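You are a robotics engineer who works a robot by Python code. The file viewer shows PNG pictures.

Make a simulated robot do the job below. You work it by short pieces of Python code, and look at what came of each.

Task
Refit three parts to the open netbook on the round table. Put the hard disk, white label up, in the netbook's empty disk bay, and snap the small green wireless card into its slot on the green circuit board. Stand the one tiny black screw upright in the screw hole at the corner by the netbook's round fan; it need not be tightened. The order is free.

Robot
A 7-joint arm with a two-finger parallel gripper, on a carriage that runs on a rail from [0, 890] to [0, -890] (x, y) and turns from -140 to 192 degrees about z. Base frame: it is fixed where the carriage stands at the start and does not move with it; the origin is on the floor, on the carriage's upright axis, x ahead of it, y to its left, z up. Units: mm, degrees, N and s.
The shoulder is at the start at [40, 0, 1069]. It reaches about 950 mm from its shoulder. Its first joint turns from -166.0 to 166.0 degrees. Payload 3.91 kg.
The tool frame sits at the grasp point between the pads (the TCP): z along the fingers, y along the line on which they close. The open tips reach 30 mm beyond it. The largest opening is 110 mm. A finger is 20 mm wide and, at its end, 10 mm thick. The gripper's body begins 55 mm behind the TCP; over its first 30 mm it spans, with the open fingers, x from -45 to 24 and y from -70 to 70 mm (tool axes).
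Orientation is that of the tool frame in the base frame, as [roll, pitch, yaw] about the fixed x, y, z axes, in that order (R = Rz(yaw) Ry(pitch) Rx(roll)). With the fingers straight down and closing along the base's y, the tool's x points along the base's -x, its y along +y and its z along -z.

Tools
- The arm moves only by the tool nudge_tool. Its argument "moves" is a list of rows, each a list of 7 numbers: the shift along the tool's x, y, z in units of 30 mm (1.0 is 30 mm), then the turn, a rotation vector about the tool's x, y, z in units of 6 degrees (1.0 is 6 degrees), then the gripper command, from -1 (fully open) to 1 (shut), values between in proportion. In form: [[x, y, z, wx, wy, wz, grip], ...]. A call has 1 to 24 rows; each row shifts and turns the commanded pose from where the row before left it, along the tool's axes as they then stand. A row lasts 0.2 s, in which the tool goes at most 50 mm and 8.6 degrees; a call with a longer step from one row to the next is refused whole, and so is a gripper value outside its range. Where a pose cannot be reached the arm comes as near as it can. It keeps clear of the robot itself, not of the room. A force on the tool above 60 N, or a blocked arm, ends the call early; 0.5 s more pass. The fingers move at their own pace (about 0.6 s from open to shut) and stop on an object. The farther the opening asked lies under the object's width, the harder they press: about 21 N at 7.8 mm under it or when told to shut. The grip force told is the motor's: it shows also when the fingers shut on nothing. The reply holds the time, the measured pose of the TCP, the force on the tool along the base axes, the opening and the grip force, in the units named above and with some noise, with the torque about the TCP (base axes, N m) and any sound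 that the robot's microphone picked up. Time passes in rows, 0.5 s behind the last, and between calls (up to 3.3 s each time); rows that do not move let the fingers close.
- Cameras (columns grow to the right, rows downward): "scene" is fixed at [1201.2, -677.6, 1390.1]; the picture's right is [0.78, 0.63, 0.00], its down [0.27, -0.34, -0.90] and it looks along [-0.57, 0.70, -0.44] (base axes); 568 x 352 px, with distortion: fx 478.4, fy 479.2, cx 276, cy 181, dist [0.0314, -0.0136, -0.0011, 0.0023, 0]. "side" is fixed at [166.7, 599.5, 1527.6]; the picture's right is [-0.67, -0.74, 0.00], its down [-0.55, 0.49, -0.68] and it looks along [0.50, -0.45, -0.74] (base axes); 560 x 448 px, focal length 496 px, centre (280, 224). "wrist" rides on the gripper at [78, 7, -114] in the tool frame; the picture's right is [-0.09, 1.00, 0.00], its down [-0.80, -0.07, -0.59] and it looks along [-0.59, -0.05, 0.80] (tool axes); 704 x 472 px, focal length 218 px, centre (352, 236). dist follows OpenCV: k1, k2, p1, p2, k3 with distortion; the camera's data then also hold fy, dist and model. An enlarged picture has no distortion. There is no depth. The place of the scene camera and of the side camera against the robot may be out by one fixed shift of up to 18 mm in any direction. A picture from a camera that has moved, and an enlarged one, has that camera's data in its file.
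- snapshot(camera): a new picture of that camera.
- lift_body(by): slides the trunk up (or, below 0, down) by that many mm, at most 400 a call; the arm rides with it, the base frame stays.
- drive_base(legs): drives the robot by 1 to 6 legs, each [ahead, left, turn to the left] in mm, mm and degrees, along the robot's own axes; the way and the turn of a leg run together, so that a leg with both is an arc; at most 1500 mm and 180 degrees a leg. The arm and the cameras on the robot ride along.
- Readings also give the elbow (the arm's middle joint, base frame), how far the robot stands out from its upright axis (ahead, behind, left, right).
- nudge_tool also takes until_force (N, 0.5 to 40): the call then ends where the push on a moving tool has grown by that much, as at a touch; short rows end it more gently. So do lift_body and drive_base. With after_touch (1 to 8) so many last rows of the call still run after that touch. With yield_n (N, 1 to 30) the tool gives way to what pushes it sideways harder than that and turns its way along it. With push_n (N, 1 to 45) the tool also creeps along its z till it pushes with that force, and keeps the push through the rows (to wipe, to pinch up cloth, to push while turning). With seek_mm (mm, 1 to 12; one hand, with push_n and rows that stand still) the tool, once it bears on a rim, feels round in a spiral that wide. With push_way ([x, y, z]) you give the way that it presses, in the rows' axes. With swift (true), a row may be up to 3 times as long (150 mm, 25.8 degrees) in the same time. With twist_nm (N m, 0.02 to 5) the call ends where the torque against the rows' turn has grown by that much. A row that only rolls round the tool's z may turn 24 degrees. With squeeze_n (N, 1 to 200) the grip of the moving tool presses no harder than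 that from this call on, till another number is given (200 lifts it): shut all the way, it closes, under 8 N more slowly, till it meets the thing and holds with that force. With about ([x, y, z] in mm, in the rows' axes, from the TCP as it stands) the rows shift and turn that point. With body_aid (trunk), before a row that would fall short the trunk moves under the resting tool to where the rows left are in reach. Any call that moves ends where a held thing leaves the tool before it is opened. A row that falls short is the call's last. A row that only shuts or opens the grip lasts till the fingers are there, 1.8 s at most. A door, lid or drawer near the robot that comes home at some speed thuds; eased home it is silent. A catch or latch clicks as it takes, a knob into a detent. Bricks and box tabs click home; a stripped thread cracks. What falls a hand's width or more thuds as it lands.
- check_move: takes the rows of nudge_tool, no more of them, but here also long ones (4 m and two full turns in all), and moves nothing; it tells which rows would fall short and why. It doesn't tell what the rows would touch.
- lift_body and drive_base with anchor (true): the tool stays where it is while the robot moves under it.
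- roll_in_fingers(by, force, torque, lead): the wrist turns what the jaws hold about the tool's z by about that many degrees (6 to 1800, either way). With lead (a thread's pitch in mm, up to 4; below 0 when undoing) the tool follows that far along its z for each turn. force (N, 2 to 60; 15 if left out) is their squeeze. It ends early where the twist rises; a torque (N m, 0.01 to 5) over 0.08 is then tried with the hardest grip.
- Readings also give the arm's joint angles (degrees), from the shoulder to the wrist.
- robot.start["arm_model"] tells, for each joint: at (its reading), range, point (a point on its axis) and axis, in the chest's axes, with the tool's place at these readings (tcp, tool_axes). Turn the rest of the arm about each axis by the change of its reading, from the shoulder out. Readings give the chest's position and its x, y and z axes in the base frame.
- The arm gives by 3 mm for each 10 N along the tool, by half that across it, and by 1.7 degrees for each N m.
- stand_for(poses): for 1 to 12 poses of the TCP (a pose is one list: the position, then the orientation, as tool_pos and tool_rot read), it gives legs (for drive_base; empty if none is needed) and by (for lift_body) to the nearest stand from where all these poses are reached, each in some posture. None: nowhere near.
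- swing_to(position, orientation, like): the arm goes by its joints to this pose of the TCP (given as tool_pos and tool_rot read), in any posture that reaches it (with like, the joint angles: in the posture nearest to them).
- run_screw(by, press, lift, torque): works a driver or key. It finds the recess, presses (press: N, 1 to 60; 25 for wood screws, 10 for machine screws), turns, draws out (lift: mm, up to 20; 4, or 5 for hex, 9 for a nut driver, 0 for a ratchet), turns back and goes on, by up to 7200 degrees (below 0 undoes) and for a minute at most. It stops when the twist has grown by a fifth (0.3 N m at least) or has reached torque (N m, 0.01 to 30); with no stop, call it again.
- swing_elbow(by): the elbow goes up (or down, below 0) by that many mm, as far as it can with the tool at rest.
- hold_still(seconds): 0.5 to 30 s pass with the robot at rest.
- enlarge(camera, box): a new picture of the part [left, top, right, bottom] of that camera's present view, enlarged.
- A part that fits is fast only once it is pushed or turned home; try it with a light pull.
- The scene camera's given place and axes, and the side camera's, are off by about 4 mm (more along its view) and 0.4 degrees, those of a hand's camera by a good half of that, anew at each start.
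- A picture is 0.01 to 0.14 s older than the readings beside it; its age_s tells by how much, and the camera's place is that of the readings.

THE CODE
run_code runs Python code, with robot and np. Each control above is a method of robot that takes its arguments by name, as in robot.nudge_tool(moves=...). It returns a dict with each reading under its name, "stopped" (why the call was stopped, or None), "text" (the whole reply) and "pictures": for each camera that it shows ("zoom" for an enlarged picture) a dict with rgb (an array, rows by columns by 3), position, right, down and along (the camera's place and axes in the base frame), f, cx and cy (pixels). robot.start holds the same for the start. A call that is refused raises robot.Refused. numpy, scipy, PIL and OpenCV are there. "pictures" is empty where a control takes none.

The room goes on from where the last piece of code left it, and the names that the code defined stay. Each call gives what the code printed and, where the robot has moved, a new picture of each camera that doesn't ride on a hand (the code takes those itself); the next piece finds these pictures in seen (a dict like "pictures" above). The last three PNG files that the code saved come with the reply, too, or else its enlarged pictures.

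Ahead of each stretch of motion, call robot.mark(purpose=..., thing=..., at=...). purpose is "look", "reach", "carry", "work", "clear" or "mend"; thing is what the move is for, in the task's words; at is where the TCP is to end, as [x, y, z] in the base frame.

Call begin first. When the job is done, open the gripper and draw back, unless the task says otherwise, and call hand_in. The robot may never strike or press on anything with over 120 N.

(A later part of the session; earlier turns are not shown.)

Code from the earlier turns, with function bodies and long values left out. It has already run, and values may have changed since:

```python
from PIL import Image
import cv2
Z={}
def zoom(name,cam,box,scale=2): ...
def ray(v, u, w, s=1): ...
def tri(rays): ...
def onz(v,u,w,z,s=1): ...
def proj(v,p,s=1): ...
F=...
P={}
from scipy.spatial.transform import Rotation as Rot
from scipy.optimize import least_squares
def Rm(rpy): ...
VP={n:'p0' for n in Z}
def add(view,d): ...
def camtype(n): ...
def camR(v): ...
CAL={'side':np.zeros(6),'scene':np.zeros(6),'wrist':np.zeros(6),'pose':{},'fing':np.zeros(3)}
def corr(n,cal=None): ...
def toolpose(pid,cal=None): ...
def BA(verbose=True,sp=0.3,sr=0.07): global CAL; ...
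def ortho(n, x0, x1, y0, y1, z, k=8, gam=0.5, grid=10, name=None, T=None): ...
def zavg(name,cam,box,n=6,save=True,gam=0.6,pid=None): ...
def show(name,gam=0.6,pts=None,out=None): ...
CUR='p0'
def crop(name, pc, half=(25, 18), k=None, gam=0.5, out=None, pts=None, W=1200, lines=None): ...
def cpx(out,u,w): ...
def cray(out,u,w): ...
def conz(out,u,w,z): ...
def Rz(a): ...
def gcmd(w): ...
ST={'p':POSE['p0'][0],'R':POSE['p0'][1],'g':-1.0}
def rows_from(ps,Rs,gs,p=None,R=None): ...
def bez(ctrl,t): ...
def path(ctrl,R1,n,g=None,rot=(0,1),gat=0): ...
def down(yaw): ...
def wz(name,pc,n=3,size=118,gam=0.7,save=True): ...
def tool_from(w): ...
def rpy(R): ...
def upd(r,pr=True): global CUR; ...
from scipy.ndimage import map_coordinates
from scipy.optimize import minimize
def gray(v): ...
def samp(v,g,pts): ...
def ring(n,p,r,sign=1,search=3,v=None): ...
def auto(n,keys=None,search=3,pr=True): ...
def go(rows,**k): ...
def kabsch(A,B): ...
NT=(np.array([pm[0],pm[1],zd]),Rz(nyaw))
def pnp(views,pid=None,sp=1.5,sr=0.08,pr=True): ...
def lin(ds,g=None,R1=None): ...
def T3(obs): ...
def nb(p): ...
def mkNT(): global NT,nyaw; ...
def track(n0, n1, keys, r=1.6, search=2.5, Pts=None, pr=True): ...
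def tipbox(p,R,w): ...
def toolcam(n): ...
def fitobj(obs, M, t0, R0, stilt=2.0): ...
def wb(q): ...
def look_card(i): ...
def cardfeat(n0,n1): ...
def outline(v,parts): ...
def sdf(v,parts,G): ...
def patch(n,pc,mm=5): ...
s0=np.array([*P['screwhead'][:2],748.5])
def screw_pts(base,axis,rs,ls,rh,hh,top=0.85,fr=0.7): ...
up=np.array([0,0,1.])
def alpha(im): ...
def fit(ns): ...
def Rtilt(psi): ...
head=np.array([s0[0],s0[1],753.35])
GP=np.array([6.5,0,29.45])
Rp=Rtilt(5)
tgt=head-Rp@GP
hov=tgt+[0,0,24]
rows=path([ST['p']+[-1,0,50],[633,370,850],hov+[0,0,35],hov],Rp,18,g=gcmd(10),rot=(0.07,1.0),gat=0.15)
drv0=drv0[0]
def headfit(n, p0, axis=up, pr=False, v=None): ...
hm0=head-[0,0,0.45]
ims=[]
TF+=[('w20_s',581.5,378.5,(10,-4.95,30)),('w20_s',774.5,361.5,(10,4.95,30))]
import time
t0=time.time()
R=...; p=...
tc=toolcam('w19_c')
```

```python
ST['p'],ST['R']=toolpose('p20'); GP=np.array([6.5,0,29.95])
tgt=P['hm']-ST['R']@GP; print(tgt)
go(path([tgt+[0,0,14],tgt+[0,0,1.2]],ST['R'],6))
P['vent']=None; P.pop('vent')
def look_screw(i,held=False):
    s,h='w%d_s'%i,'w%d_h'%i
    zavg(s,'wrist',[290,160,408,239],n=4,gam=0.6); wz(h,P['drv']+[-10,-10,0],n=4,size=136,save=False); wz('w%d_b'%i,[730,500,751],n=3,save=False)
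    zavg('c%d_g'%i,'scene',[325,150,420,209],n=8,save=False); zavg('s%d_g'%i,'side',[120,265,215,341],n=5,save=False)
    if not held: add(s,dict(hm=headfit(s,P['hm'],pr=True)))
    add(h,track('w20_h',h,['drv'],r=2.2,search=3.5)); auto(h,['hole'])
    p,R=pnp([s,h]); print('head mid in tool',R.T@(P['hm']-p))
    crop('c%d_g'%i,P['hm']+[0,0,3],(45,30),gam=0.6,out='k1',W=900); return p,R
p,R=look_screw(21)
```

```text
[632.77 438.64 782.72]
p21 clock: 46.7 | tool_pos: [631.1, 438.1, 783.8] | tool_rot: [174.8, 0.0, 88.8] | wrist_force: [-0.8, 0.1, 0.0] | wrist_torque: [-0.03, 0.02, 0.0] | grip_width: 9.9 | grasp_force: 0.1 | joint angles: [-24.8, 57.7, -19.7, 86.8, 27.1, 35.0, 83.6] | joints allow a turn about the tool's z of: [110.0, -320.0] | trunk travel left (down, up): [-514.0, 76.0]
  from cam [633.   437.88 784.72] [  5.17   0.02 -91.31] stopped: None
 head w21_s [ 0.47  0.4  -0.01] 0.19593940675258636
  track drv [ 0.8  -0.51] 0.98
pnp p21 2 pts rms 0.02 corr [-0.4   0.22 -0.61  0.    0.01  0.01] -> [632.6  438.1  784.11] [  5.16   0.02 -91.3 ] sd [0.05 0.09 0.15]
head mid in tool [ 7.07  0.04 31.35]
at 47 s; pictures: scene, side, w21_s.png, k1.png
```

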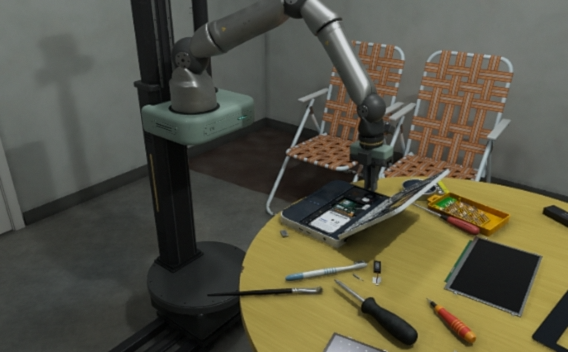

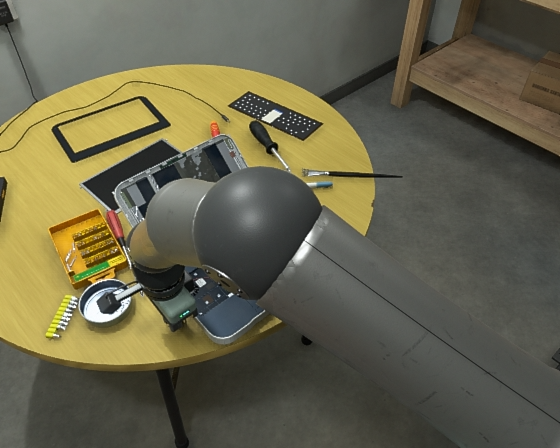

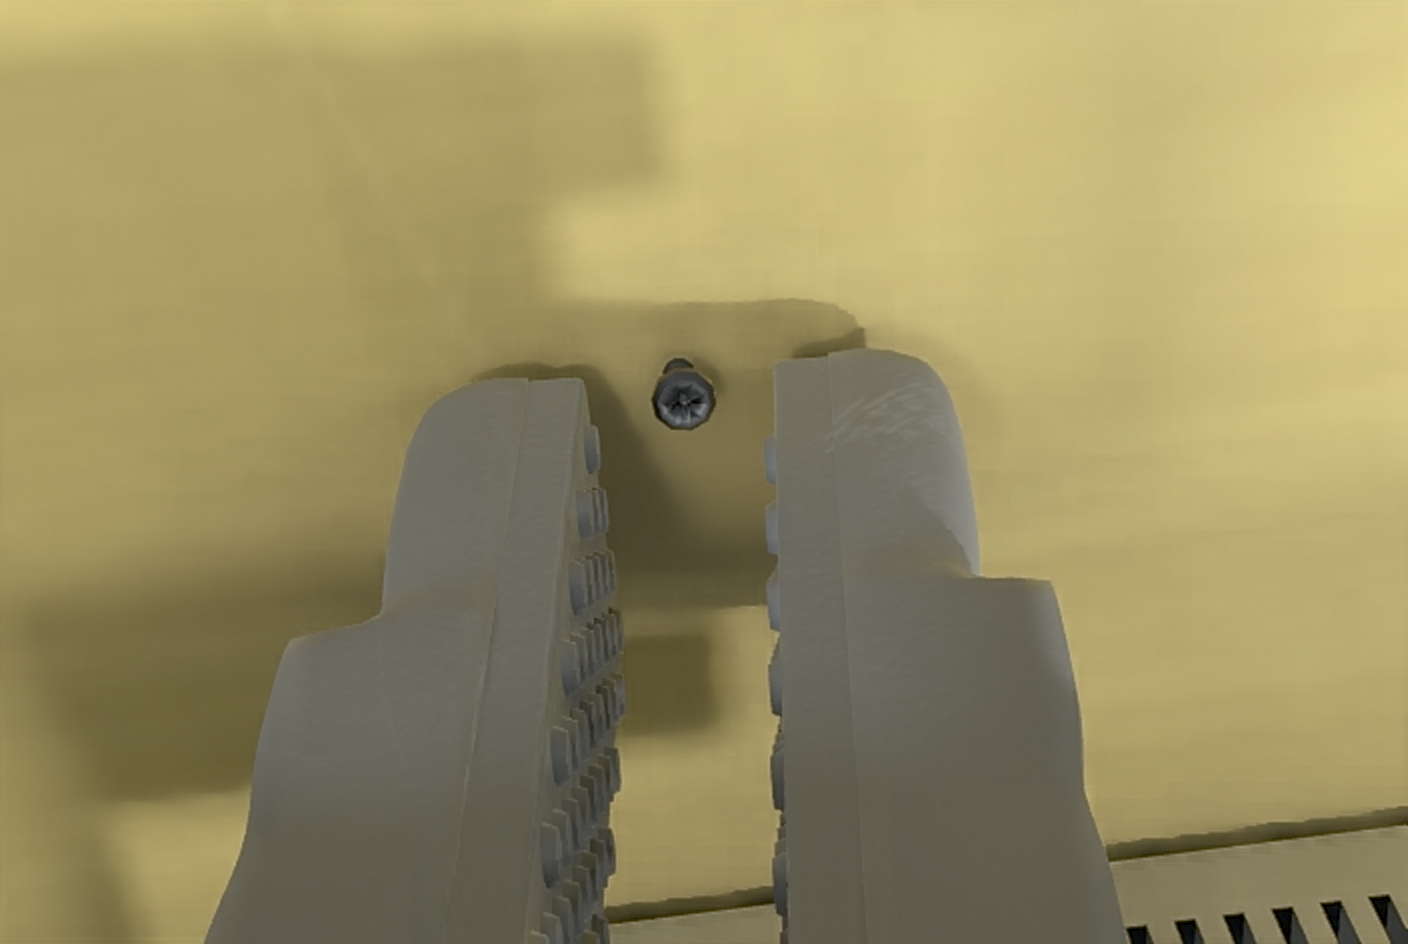

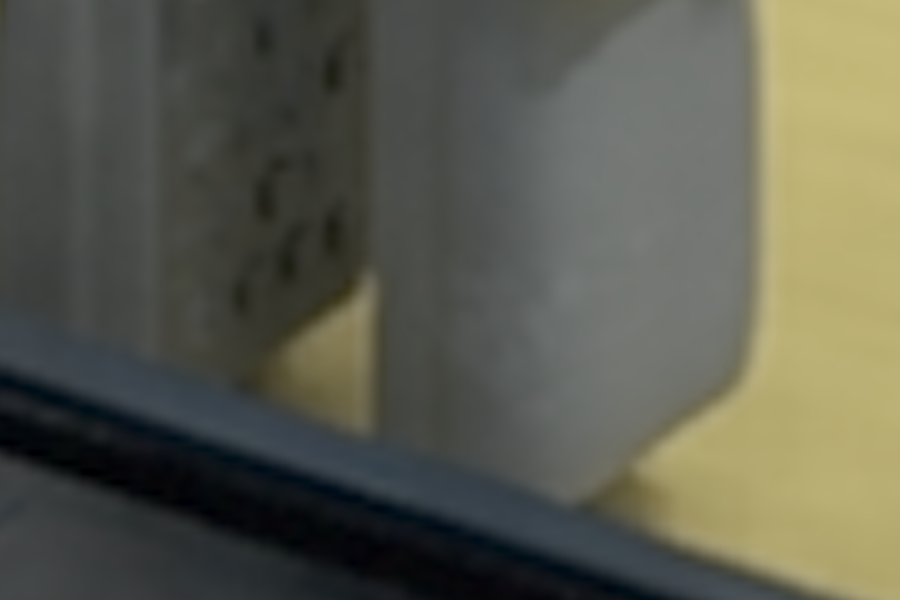

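```python
def tooltrack(n0,n1,tp,half=14,search=8):
    # image shift of a hand-fixed patch against what the fitted poses predict (mm in the picture plane)
    out=[]
    for n,hh in ((n0,half),(n1,half+search)):
        v=corr(n); p,R=toolpose(VP[n]); q=p+R@np.array(tp,float)
        if n==n0: a,b=R.T@v['right'],R.T@v['down']; px=((q-v['position'])@v['along'])/v['f']
        s=(np.arange(-hh*4,hh*4)+.5)/4*px; G=q+s[None,:,None]*(R@a)+s[:,None,None]*(R@b); uv=proj(v,G).astype(np.float32)-.5
        im=cv2.remap(v['rgb'].astype(np.float32),uv[...,0],uv[...,1],cv2.INTER_CUBIC); g=cv2.GaussianBlur(np.sqrt(np.clip(im.mean(2),0,255)),(0,0),2)
        out.append(np.dstack([cv2.Sobel(g,-1,1,0),cv2.Sobel(g,-1,0,1)]))
    m=cv2.matchTemplate(out[1],out[0],cv2.TM_CCORR_NORMED); _,qq,_,(j,i)=cv2.minMaxLoc(m)
    print(' ',n1,tp,'right,down mm',(np.array([j,i])/4-search)*px,round(qq,2))
for tp in [(8,13,28),(-24,50,-64),(-24,32,-64)]: tooltrack('c20_g','c21_g',tp)
for tp in [(5,-56,-88),(22,-56,-56)]: tooltrack('s20_g','s21_g',tp)
d=R@(R.T@(P['hm']-p)-[7.07,0,29.95]); print(d)
go(lin([d/2,d/2]))
p,R=look_screw(22)
for tp in [(8,13,28),(-24,50,-64),(-24,32,-64)]: tooltrack('c20_g','c22_g',tp)
for tp in [(5,-56,-88),(22,-56,-56)]: tooltrack('s20_g','s22_g',tp)
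```

```text
c21_g (8, 13, 28) right,down mm [0.   0.12] 0.84
  c21_g (-24, 50, -64) right,down mm [-0.11  0.11] 0.95
  c21_g (-24, 32, -64) right,down mm [0.   0.11] 0.84
  s21_g (5, -56, -88) right,down mm [ 0.13 -0.13] 0.92
  s21_g (22, -56, -56) right,down mm [ 1.5  -0.52] 0.3
[ 0.17 -0.   -1.39]
p22 clock: 47.4 | tool_pos: [631.9, 438.5, 783.4] | tool_rot: [174.8, 0.0, 88.8] | wrist_force: [-0.1, -0.1, 0.3] | wrist_torque: [-0.02, -0.01, 0.0] | grip_width: 9.9 | grasp_force: 0.1 | joint angles: [-24.8, 58.0, -19.6, 86.5, 27.1, 34.9, 83.7] | joints allow a turn about the tool's z of: [110.0, -320.0] | trunk travel left (down, up): [-514.0, 76.0]
  from cam [632.3  438.07 782.73] [  5.14   0.01 -91.26] stopped: None
 head w22_s [-0.95  1.07 -0.01] 0.22133050858974457
  track drv [-0.57 -0.94] 0.97
pnp p22 2 pts rms 0.04 corr [ 1.09  0.59 -0.85  0.   -0.01 -0.02] -> [633.39 438.67 781.87] [  5.15   0.02 -91.28] sd [0.05 0.09 0.15]
head mid in tool [ 6.49 -0.52 29.05]
  c22_g (8, 13, 28) right,down mm [-0.12 -0.59] 0.58
  c22_g (-24, 50, -64) right,down mm [-0.33 -0.33] 0.95
  c22_g (-24, 32, -64) right,down mm [-0.45 -0.34] 0.86
  s22_g (5, -56, -88) right,down mm [ 0.45 -0.25] 0.94
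  s22_g (22, -56, -56) right,down mm [ 1.63 -1.11] 0.4
at 47 s; pictures: scene, side, w22_s.png, k1.png
```

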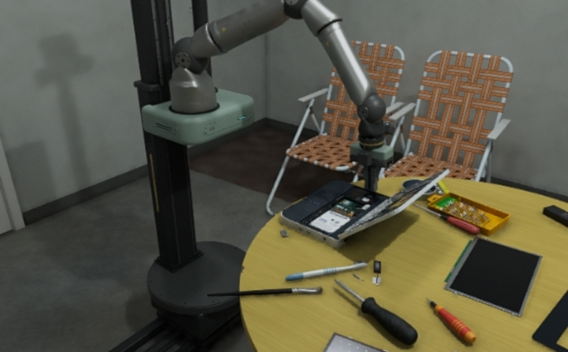

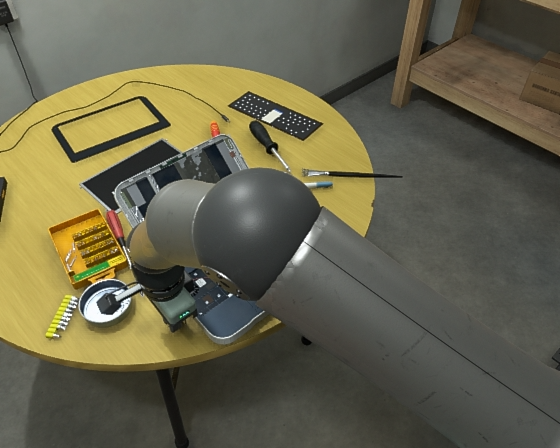

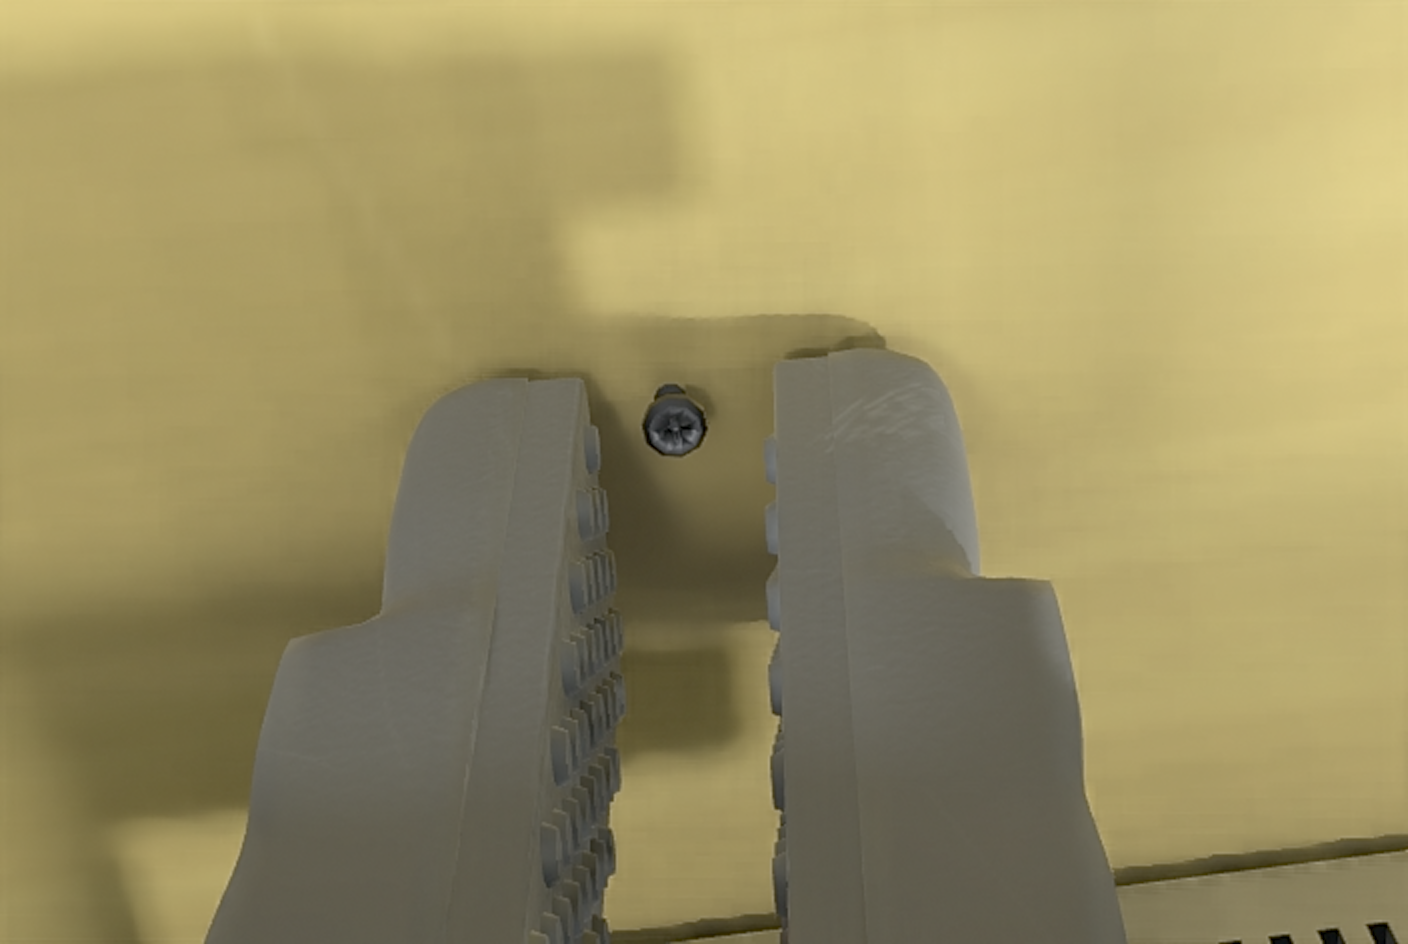

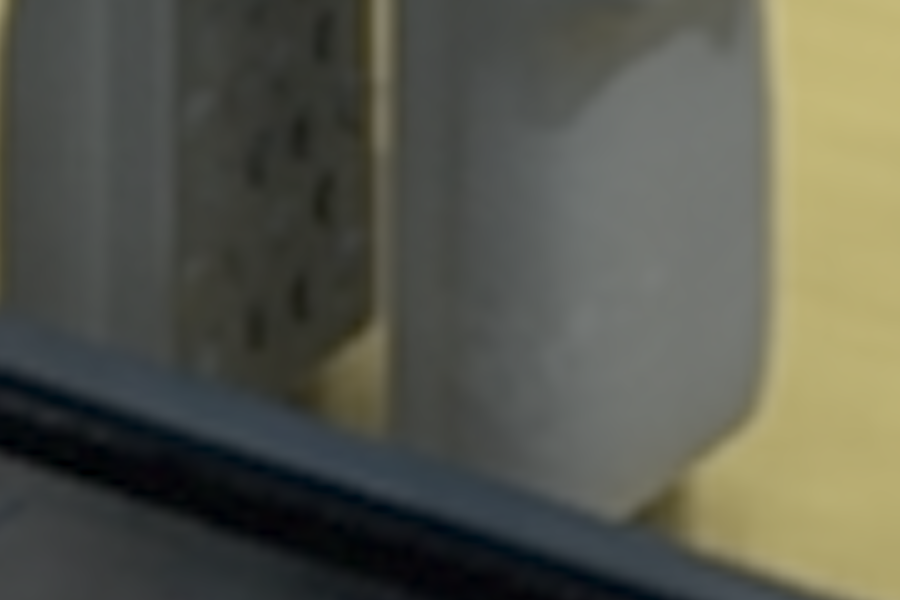

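```python
def tooltrack(n0,n1,tp,half=14,search=8,pr=False):
    out=[]
    for n,hh in ((n0,half),(n1,half+search)):
        v=corr(n); p,R=toolpose(VP[n]); q=p+R@np.array(tp,float)
        if n==n0: a,b=R.T@v['right'],R.T@v['down']; px=((q-v['position'])@v['along'])/v['f']
        s=(np.arange(-hh*6,hh*6)+.5)/6*px; G=q+s[None,:,None]*(R@a)+s[:,None,None]*(R@b); uv=proj(v,G).astype(np.float32)-.5
        im=cv2.remap(v['rgb'].astype(np.float32),uv[...,0],uv[...,1],cv2.INTER_CUBIC); g=cv2.GaussianBlur(np.sqrt(np.clip(im.mean(2),0,255)),(0,0),3)
        out.append(np.dstack([cv2.Sobel(g,-1,1,0),cv2.Sobel(g,-1,0,1)]))
    m=cv2.matchTemplate(out[1],out[0],cv2.TM_CCORR_NORMED); _,qq,_,(j,i)=cv2.minMaxLoc(m); d=(np.array([j,i])/6-search)*px
    if pr: print(' ',n1,tp,d,round(qq,2))
    return (n1,np.array(tp,float),proj(v,q+R@(a*d[0]+b*d[1]),2)) if qq>0.75 else None
def planefeats(n0,n1,z,mask,N=25,r=2.5):
    v=corr(n0); g=(gray(v)*255).astype(np.uint8); c=cv2.goodFeaturesToTrack(g,200,0.05,14)[:,0]
    pts=[onz(v,u+.5,w+.5,z) for u,w in c if 30<u<674 and 30<w<442]; pts={i:q for i,q in enumerate([q for q in pts if mask(q)][:N])}
    o=track(n0,n1,list(pts),r=r,search=2.5,Pts=pts,pr=False); return [(n1,pts[k],np.array(o[k]),1.0) for k in o]
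def joint(pid,wob,tob,sp=1.0,sr=0.06):
    tob=[t for t in tob if t]; views={o[0] for o in wob}
    def res(e):
        CAL['pose'][pid]=e; C={n:corr(n) for n in views}; p,R=toolpose(pid)
        return np.concatenate([(proj(C[n],X,2)-uv)/s for n,X,uv,s in wob]+[(proj(corr(n),p+R@tp,2)-uv)/0.5 for n,tp,uv in tob]+[e/np.array([sp]*3+[sr]*3)])
    s=least_squares(res,CAL['pose'].get(pid,np.zeros(6)),loss='soft_l1',f_scale=1.5); CAL['pose'][pid]=s.x; p,R=toolpose(pid)
    if pid==CUR: ST['p'],ST['R']=p,R
    print('joint',pid,len(wob),len(tob),'med',round(float(np.median(np.abs(s.fun))),2),'tool res',s.fun[2*len(wob):-6].round(1),'->',p,rpy(R),'sd',np.sqrt(np.diag(np.linalg.inv(s.jac.T@s.jac)))[:3]); return p,R
def fobs(views,s=0.5): return [(n,P[k],np.array([u,w]),2.0 if k=='drv' else s) for k in F for (n,u,w) in F[k] if n in views and k in P]
def fix_screw(i,ref):
    wob=fobs(['w%d_s'%i,'w%d_h'%i])
    if ref!=20: wob+=planefeats('w%d_b'%ref,'w%d_b'%i,751.5,lambda q:np.hypot(q[0]-748,q[1]-508)<38)
    tob=[tooltrack('c%d_g'%ref,'c%d_g'%i,tp) for tp in [(8,13,28),(-24,50,-64),(-24,32,-64),(-24,-50,-64),(-10,-17,8),(-20,60,-55)]]+[tooltrack('s%d_g'%ref,'s%d_g'%i,tp) for tp in [(5,-56,-88),(-5,-56,-88)]]
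    p,R=joint('p%d'%i,wob,tob); print('  head mid in tool',R.T@(P['hm']-p)); return p,R
fix_screw(21,20); p,R=fix_screw(22,21); show('w22_b',1.0); show('w22_h')
```

```text
joint p21 2 5 med 0.22 tool res [-0.1 -0.2  0.3  0.4 -0.3 -0.3 -0.1  0.2 -0.1  0.2] -> [632.61 438.04 784.06] [  5.15   0.07 -91.28] sd [0.03 0.03 0.06]
  head mid in tool [ 7.1   0.04 31.3 ]
joint p22 27 8 med 0.43 tool res [-1.1  1.  -0.4  0.7  0.9  0.   0.8 14.7  0.8 13.4  5.  15.2 -1.6  0.3 -1.6  0.4] -> [633.14 438.59 782.19] [  5.14   0.14 -91.25] sd [0.05 0.04 0.06]
  head mid in tool [ 6.5  -0.3  29.39]
at 47 s; pictures: w22_b.png, w22_h.png
```

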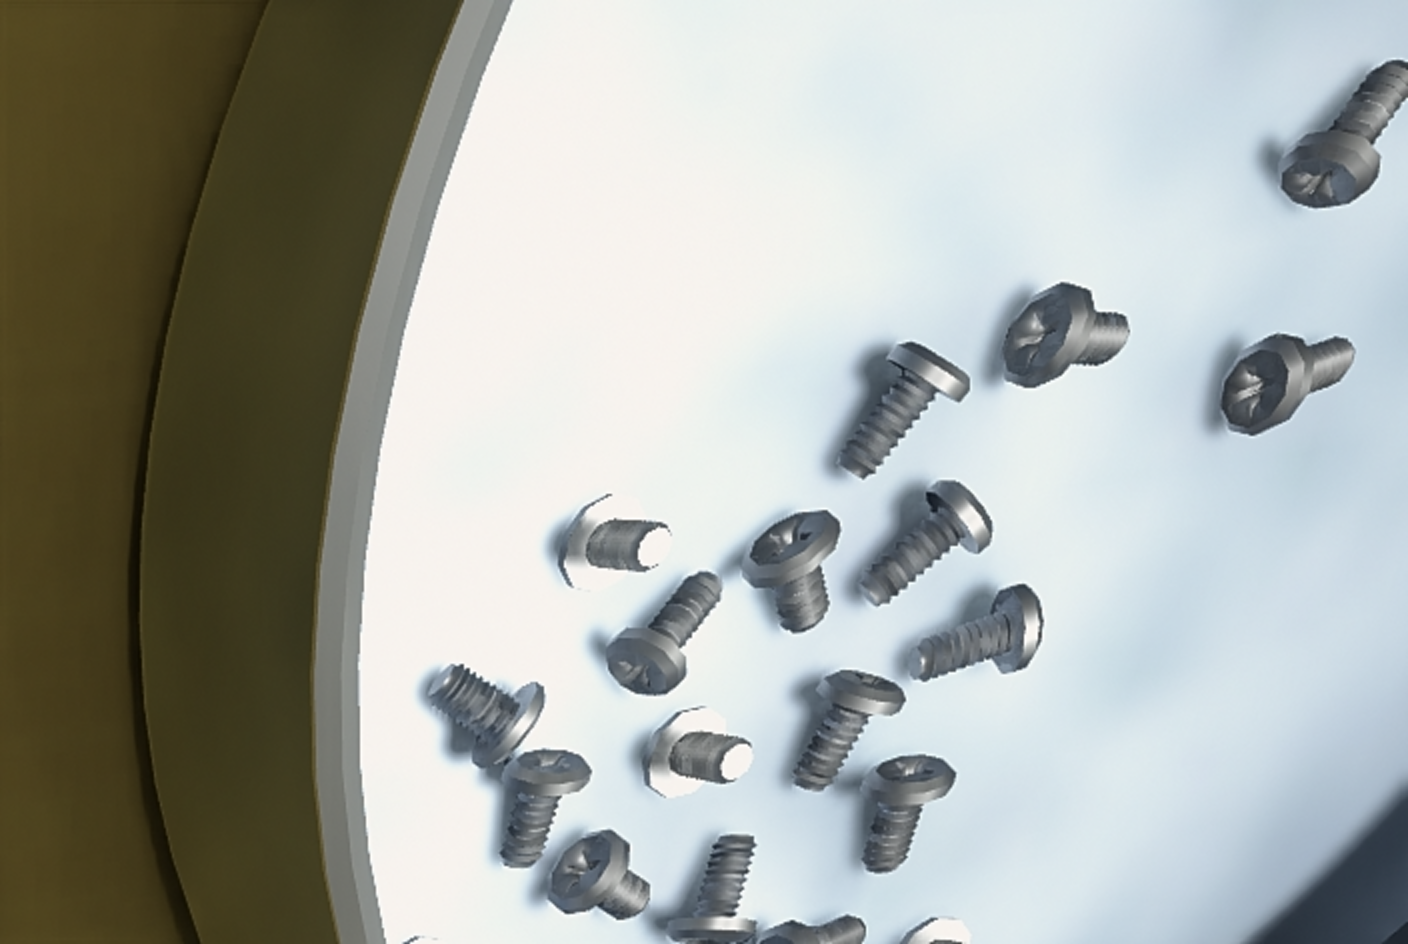

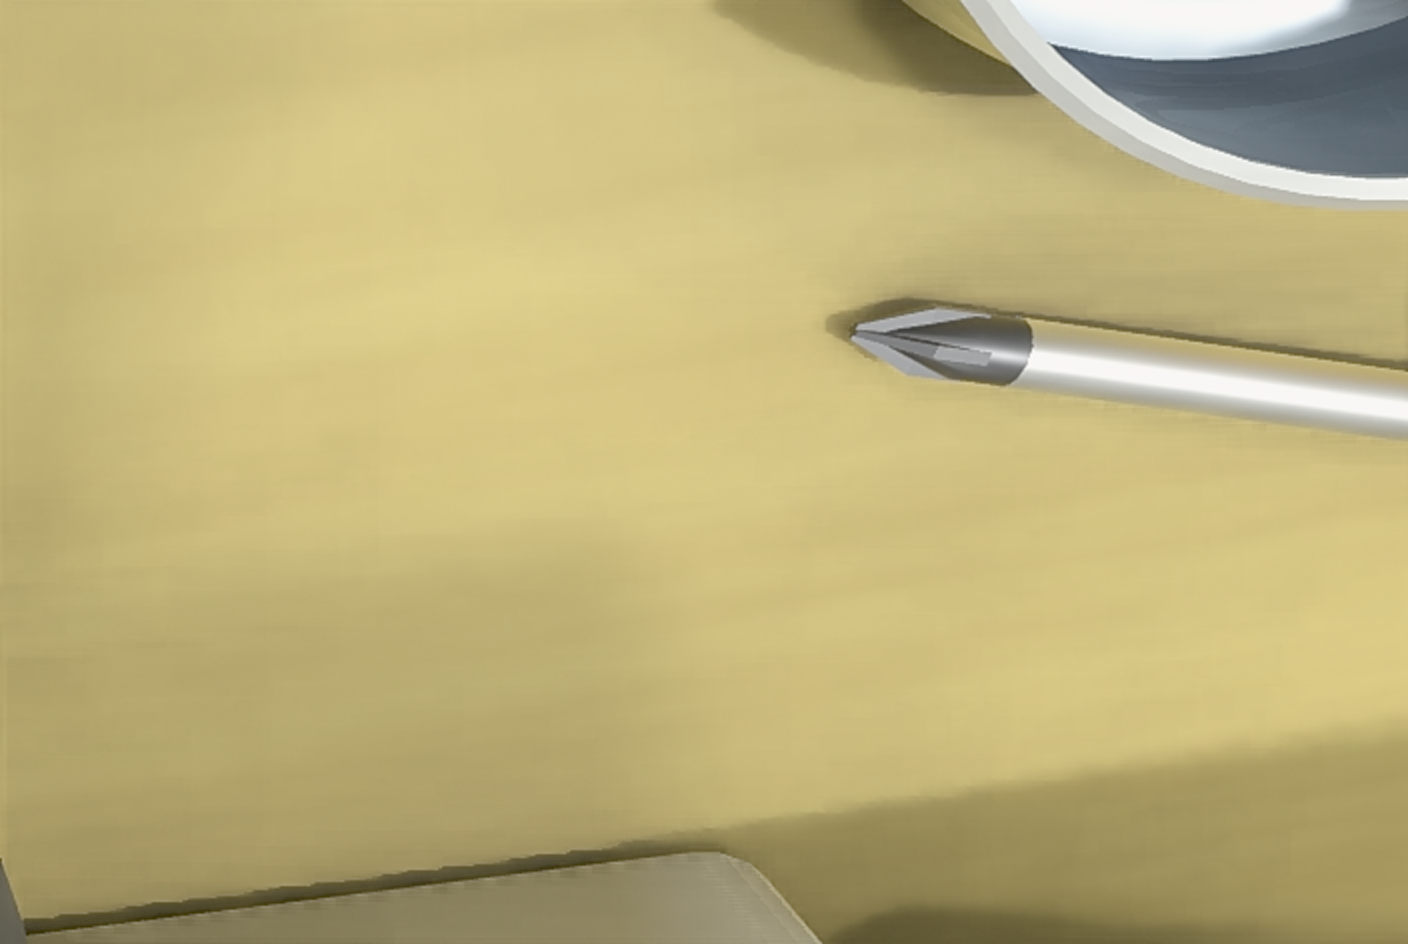

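```python
for n in ['c_card2','c_bay3','c5_g','c8_g','c11_g','c12_g','c13_g','c14_g','c15_g','c16_g','c17_g','c18_g','c19_g','c20_g','s_card2','s20_g','w9_sc','w10_sc','w19_sc','w20_s','w21_s','w22_s']:
    v=corr(n); uv=np.array(headfit(n,P['hm'])); k=2*v['f']/((P['hm']-v['position'])@v['along']); print(n,(uv-proj(v,P['hm'],2))/k)
ims=[]
for n in ['w20_s','w21_s','w22_s']:
    v=corr(n); h=4*v['f']/((P['hm']-v['position'])@v['along']); ims.append(cv2.resize(crop(n,P['hm']-[0,0,1],(h,h),gam=0.5,W=440,out='t',lines=outline(v,screw_pts(P['hm']-up*4.4,up,0.9,4,1.9,0.8))),(440,440)))
ims2=[cv2.resize(crop(n,P['hm']-[0,0,1],(32,32),gam=0.5,W=440,out='t'),(440,440)) for n in ['w20_s','w21_s','w22_s']]
Image.fromarray(np.vstack([np.hstack(ims),np.hstack(ims2)])).save('t.png')
```

```text
c_card2 [-0.    0.13]
c_bay3 [0.06 0.02]
c5_g [ 0.06 -0.05]
c8_g [ 0.06 -0.04]
c11_g [ 0.07 -0.  ]
c12_g [ 0.07 -0.  ]
c13_g [ 0.06 -0.  ]
c14_g [ 0.14 -0.03]
c15_g [ 0.14 -0.03]
c16_g [ 0.14 -0.04]
c17_g [ 0.14 -0.03]
c18_g [ 0.14 -0.03]
c19_g [ 0.14 -0.04]
c20_g [0.06 0.07]
s_card2 [-0.03 -0.06]
s20_g [-0.02 -0.  ]
w9_sc [-0.03  0.03]
w10_sc [0.02 0.06]
w19_sc [ 0.   -0.06]
w20_s [-0.04  0.  ]
w21_s [0. 0.]
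w22_s [-0.23  0.19]
at 47 s; pictures: t.png
```

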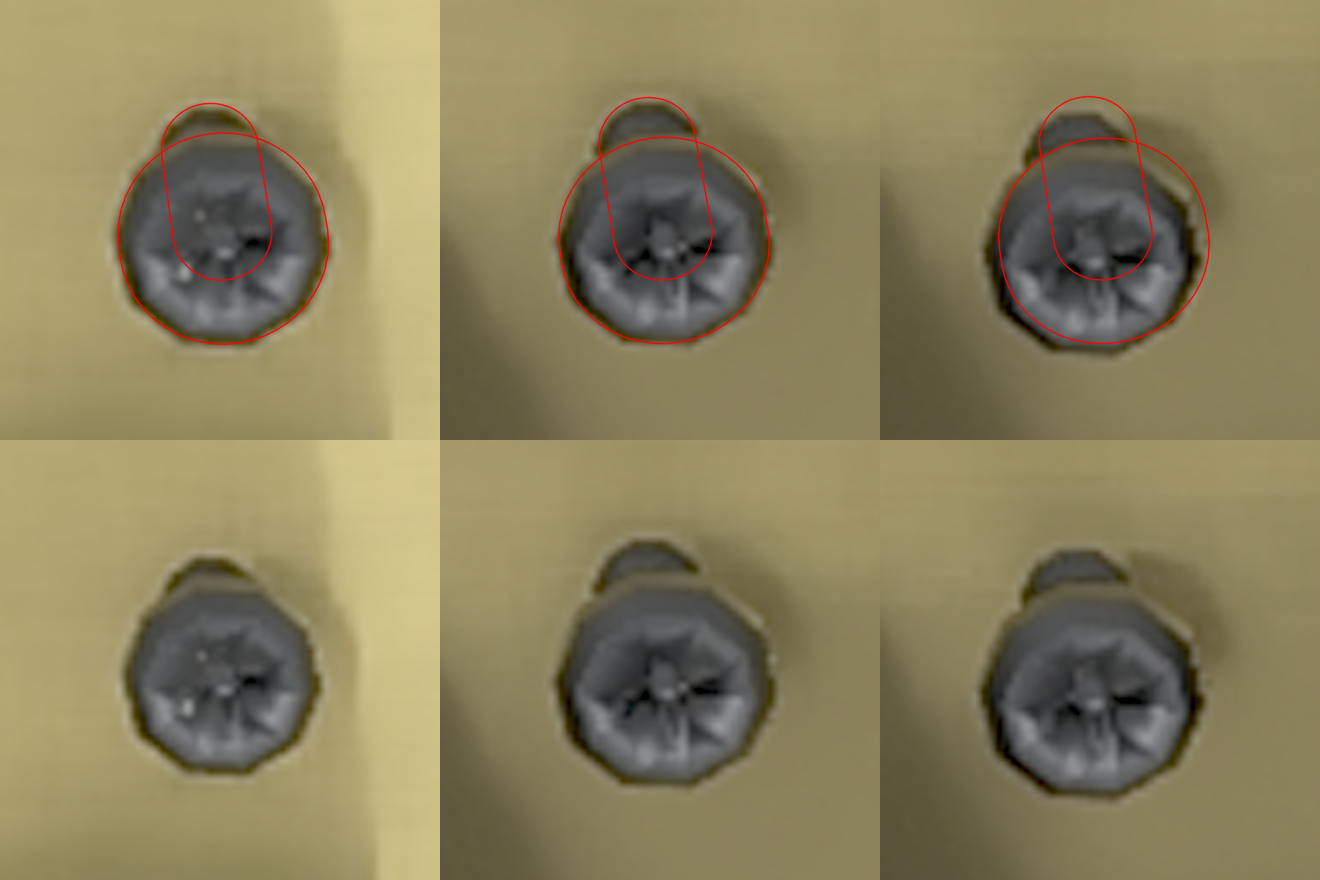

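```python
print([ (n,Z[n].get('age_s')) for n in ['w21_s','w21_b','w22_s','w22_h','w22_b','c22_g','s22_g']])
for j in range(5):
    v=zavg('w22_t','wrist',[290,160,408,239],n=1,save=False); print(v['age_s'],v['position'],np.array(headfit('w22_t',P['hm'])))
print(np.array(headfit('w22_s',P['hm'])))
wz('w22_b2',[730,500,751],n=1,save=False)
wob=planefeats('w22_b','w22_b2',751.5,lambda q:np.hypot(q[0]-748,q[1]-508)<38); print(np.mean([proj(corr(n),X,2)-uv for n,X,uv,s in wob],0))
wob=planefeats('w21_b','w22_b',751.5,lambda q:np.hypot(q[0]-748,q[1]-508)<38); print(np.array([np.r_[X[:2],proj(corr(n),X,2)-uv] for n,X,uv,s in wob]))
print([(n,proj(corr(n),X,2)-uv) for n,X,uv,s in fobs(['w22_s','w22_h','w21_s','w21_h'])])
for n in ['w21_b','w22_b','w21_s','w22_s','w21_h','w22_h']: print(n,Z[n]['f'],Z[n]['cx'],Z[n]['cy'],Z[n]['position'],Z[n]['along'])
```

```text
[('w21_s', 0.024), ('w21_b', 0.024), ('w22_s', 0.021), ('w22_h', 0.021), ('w22_b', 0.021), ('c22_g', 0.082), ('s22_g', 0.089)]
0.021 [630.6 516.  896.9] [674.54 426.51]
0.021 [630.6 516.  896.9] [674.56 426.52]
0.021 [630.6 516.  896.9] [674.57 426.53]
0.021 [630.6 516.  896.9] [674.56 426.53]
0.021 [630.6 516.  896.9] [674.56 426.53]
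[674.56 426.52]
[-0.05 -0.09]
[[720.02 493.9    1.14  -0.29]
 [721.69 492.92   1.08  -0.32]
 [737.97 483.71   0.36  -0.39]
 [742.27 488.79  -0.13  -0.03]
 [737.6  496.04  -0.18   0.32]
 [729.12 498.68   0.39  -0.1 ]
 [731.28 493.44   0.39  -0.04]
 [726.61 487.32   0.66  -0.46]
 [741.7  494.12  -0.62   0.58]
 [739.12 487.     0.12  -0.18]
 [737.89 482.11   0.43  -0.59]
 [735.76 483.88   0.37  -0.37]
 [738.73 499.56  -0.15   0.46]
 [746.54 484.53  -0.2   -0.12]
 [741.73 487.5   -0.04  -0.16]
 [740.73 502.     0.18   0.78]
 [739.65 500.43  -0.31   0.6 ]
 [743.76 495.67  -0.78   0.69]
 [749.66 504.7   -0.82   1.27]
 [735.67 497.35  -0.05   0.33]
 [735.52 486.97   0.35  -0.48]
 [726.38 485.22   0.67  -0.39]
 [742.19 498.51  -0.75   0.66]
 [742.67 494.95  -0.68   0.56]
 [745.25 486.17  -0.12  -0.11]]
[('w21_s', array([-0.08, -0.1 ])), ('w22_s', array([ 3.78, -3.15])), ('w21_h', array([0.35, 0.16])), ('w22_h', array([ 1.2 , -1.46]))]
w21_b 1298.9 -483.3 1139.9 [631.3 515.8 898.9] [ 0.01 -0.59 -0.81]
w22_b 1298.9 -507.1 1139.9 [630.6 516.  896.9] [ 0.01 -0.59 -0.81]
w21_s 1298.9 369.9 453.8 [631.3 515.8 898.9] [ 0.01 -0.59 -0.81]
w22_s 1298.9 369.9 453.8 [630.6 516.  896.9] [ 0.01 -0.59 -0.81]
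w21_h 1127.0 -139.8 487.1 [631.3 515.8 898.9] [ 0.01 -0.59 -0.81]
w22_h 1127.0 -150.1 476.7 [630.6 516.  896.9] [ 0.01 -0.59 -0.81]
at 47 s; pictures: 499_zoom.png, 500_zoom.png, 501_zoom.png
```

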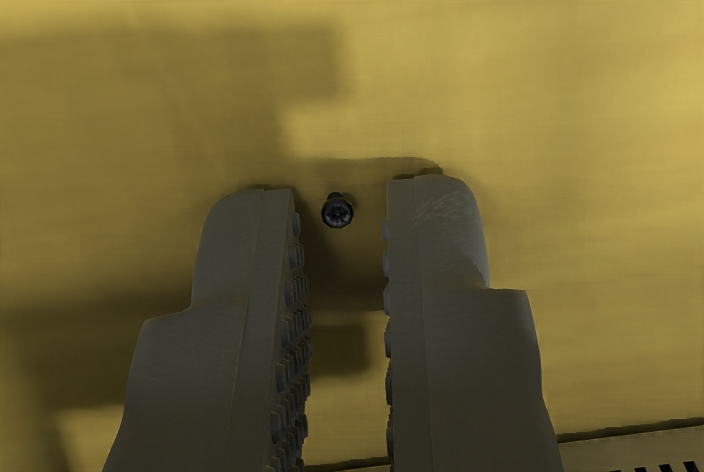

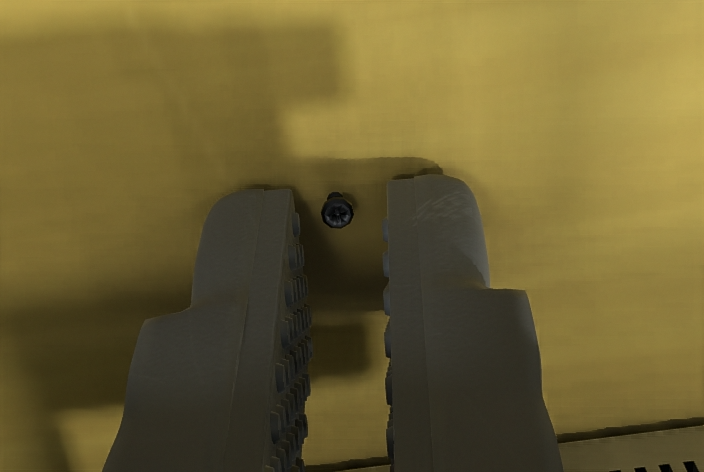

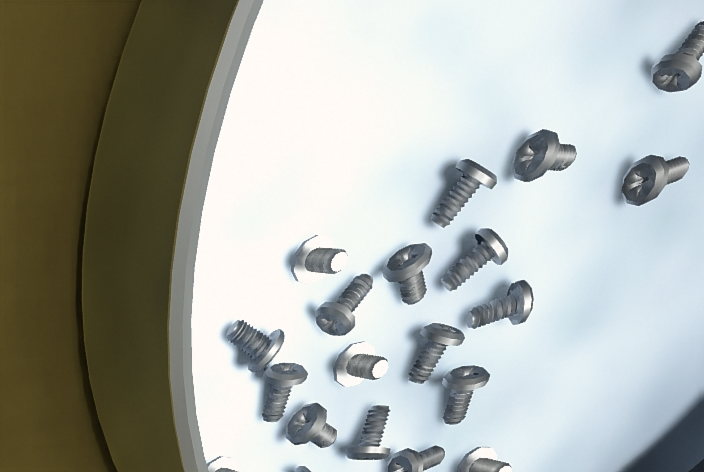

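```python
def fix_screw(i,ref,fixed=True):
    wob=fobs(['w%d_s'%i,'w%d_h'%i])
    wob+=planefeats('w%d_b'%ref,'w%d_b'%i,751.5,lambda q:np.hypot(q[0]-748,q[1]-508)<38)
    p,R=joint('p%d'%i,wob,[]); print('  head mid in tool',R.T@(P['hm']-p))
    for tp in [(8,13,28),(-24,50,-64)]: tooltrack('c%d_g'%ref,'c%d_g'%i,tp,pr=True)
    tooltrack('s%d_g'%ref,'s%d_g'%i,(5,-56,-88),pr=True)
    return p,R
fix_screw(22,21)
upd(robot.hold_still(seconds=0.7))
look_screw(23); p,R=fix_screw(23,21)
```

```text
joint p22 27 0 med 0.07 tool res [] -> [633.39 438.67 781.88] [  5.14   0.02 -91.29] sd [0.04 0.06 0.09]
  head mid in tool [ 6.48 -0.52 29.05]
  c22_g (8, 13, 28) [-0.08 -0.48] 0.76
  c22_g (-24, 50, -64) [-0.22 -0.3 ] 0.94
  s22_g (5, -56, -88) [ 0.43 -0.22] 0.95
p23 clock: 48.1 | tool_pos: [631.8, 438.5, 783.5] | tool_rot: [174.8, 0.0, 88.8] | wrist_force: [0.6, 0.2, -0.2] | mean force: [-0.15, 0.02, -0.13] | wrist_torque: [-0.01, -0.04, 0.0] | grip_width: 9.9 | grasp_force: 0.1 | joint angles: [-24.8, 58.0, -19.6, 86.5, 27.1, 34.9, 83.7] | trunk travel left (down, up): [-514.0, 76.0]
  from cam [632.22 438.08 782.82] [  5.15   0.02 -91.26] stopped: None
 head w23_s [-0.89  1.05 -0.01] 0.21652629971504211
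  track drv [-0.53 -0.89] 0.97
pnp p23 2 pts rms 0.07 corr [ 1.02  0.6  -0.82 -0.   -0.02 -0.04] -> [633.24 438.68 782.  ] [  5.17   0.02 -91.3 ] sd [0.05 0.09 0.15]
head mid in tool [ 6.47 -0.4  29.19]
joint p23 27 0 med 0.08 tool res [] -> [633.24 438.66 781.95] [  5.17   0.03 -91.29] sd [0.04 0.06 0.09]
  head mid in tool [ 6.49 -0.39 29.14]
  c23_g (8, 13, 28) [ 0.16 -0.32] 0.7
  c23_g (-24, 50, -64) [0.   0.07] 0.96
  s23_g (5, -56, -88) [ 0.17 -0.04] 0.93
at 48 s; pictures: scene, side, w23_s.png, k1.png
```

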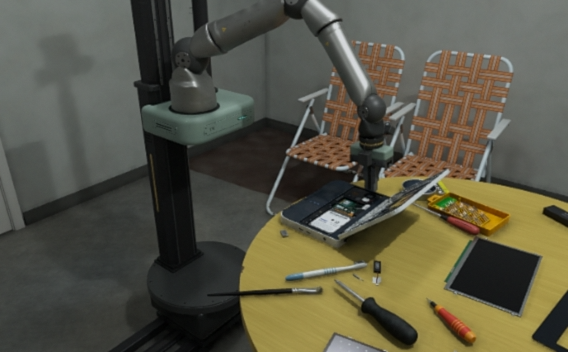

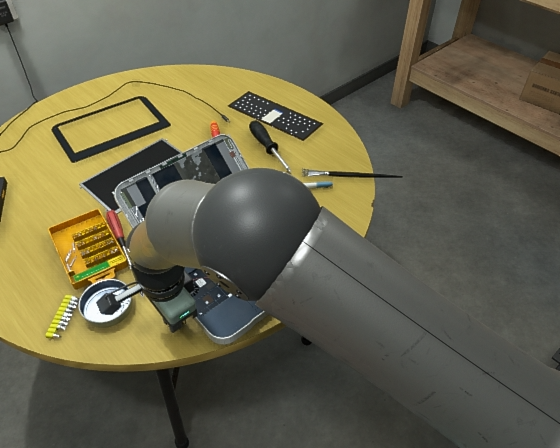

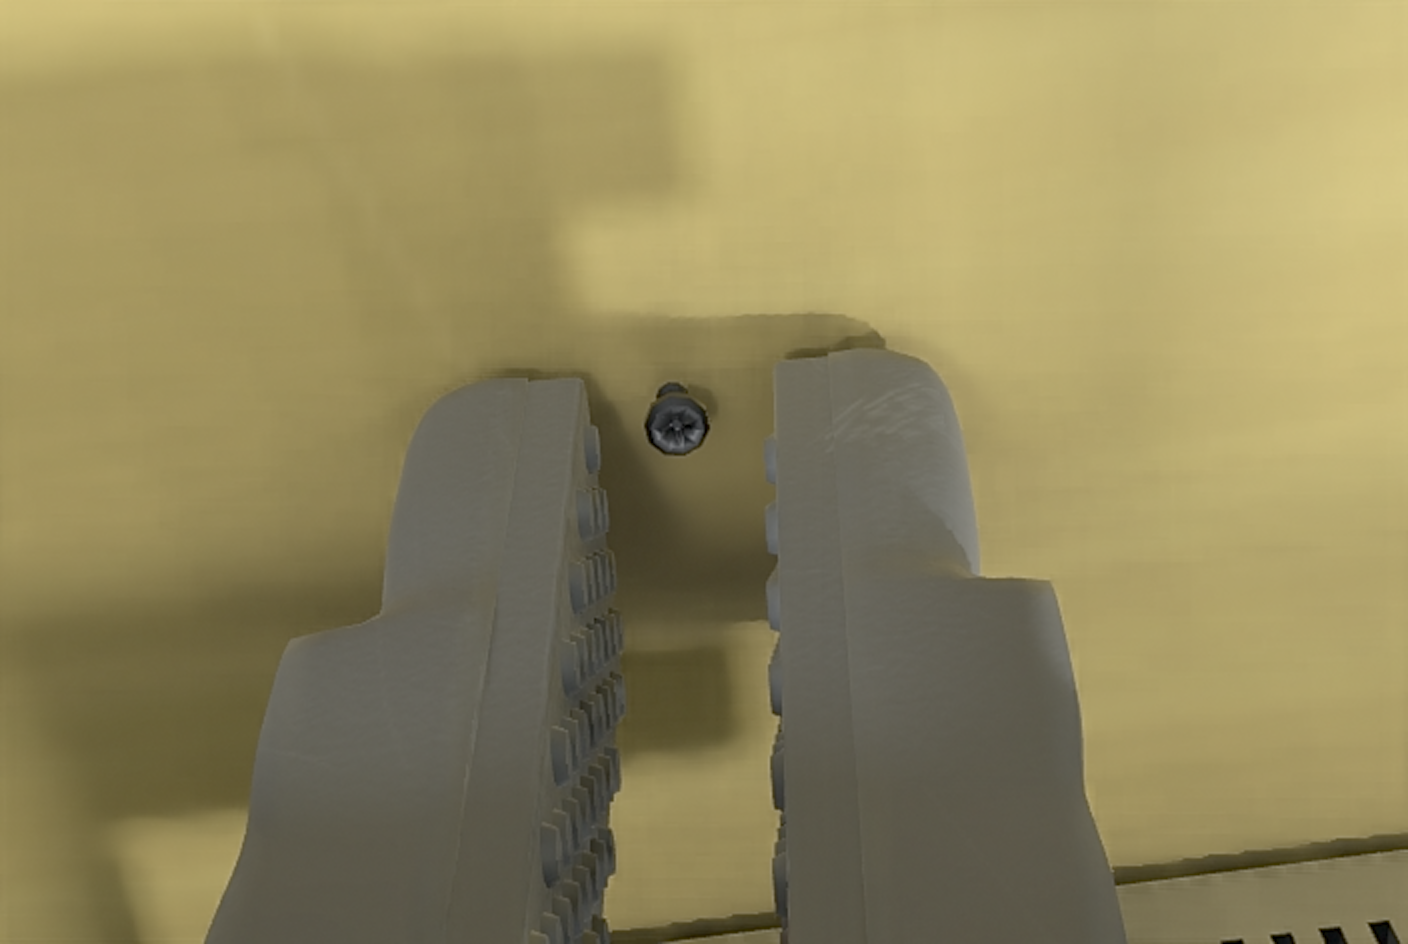

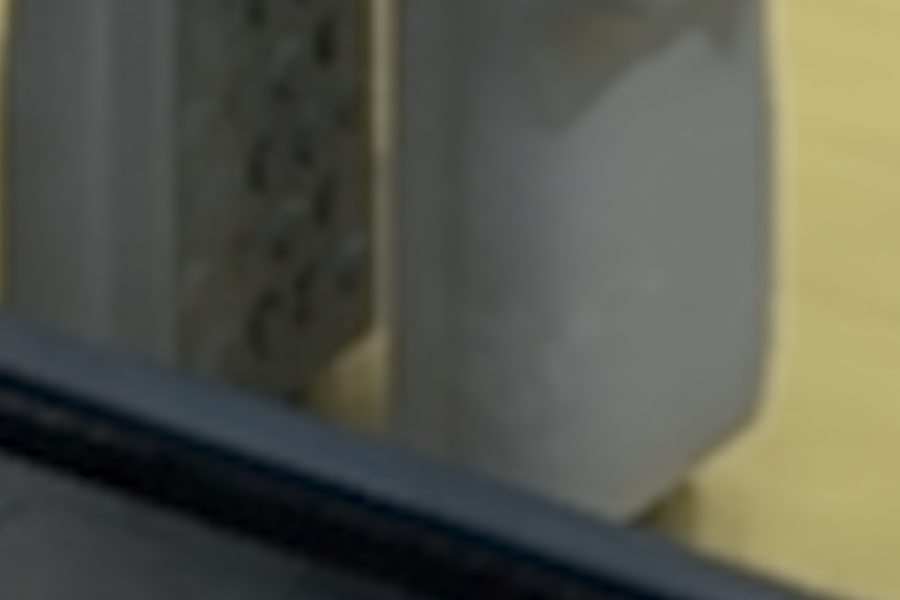

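```python
d=R@(R.T@(P['hm']-p)-[6.49,0,29.92]); print(d)
go(lin([d,[0,0,0],[0,0,0]]))
look_screw(24); p,R=fix_screw(24,23)
```

```text
[-0.46  0.01  0.74]
p24 clock: 48.8 | tool_pos: [631.7, 438.7, 783.7] | tool_rot: [174.8, 0.0, 88.8] | wrist_force: [-0.1, 0.1, 0.8] | mean force: [0.54, 0.16, -0.14] | wrist_torque: [0.01, 0.0, 0.01] | grip_width: 9.9 | grasp_force: 0.0 | joint angles: [-24.8, 57.8, -19.6, 86.7, 27.1, 34.9, 83.6] | joints allow a turn about the tool's z of: [110.0, -320.0] | trunk travel left (down, up): [-514.0, 76.0]
  from cam [631.44 437.03 783.09] [  5.25   0.05 -91.25] stopped: None
 head w24_s [-1.03  1.27 -0.01] 0.2116890251636505
  track drv [-1.08 -1.18] 0.97
pnp p24 2 pts rms 0.01 corr [ 1.19  1.13 -0.17  0.   -0.   -0.  ] -> [632.63 438.16 782.92] [  5.25   0.05 -91.25] sd [0.05 0.09 0.15]
head mid in tool [ 6.99  0.07 30.16]
joint p24 27 0 med 0.12 tool res [] -> [632.66 438.2  782.97] [  5.21   0.04 -91.27] sd [0.04 0.06 0.09]
  head mid in tool [ 6.96  0.07 30.21]
  c24_g (8, 13, 28) [-0.16  0.24] 0.87
  c24_g (-24, 50, -64) [0.07 0.07] 0.92
  s24_g (5, -56, -88) [-0.04 -0.09] 0.94
at 49 s; pictures: scene, side, w24_s.png, k1.png
```

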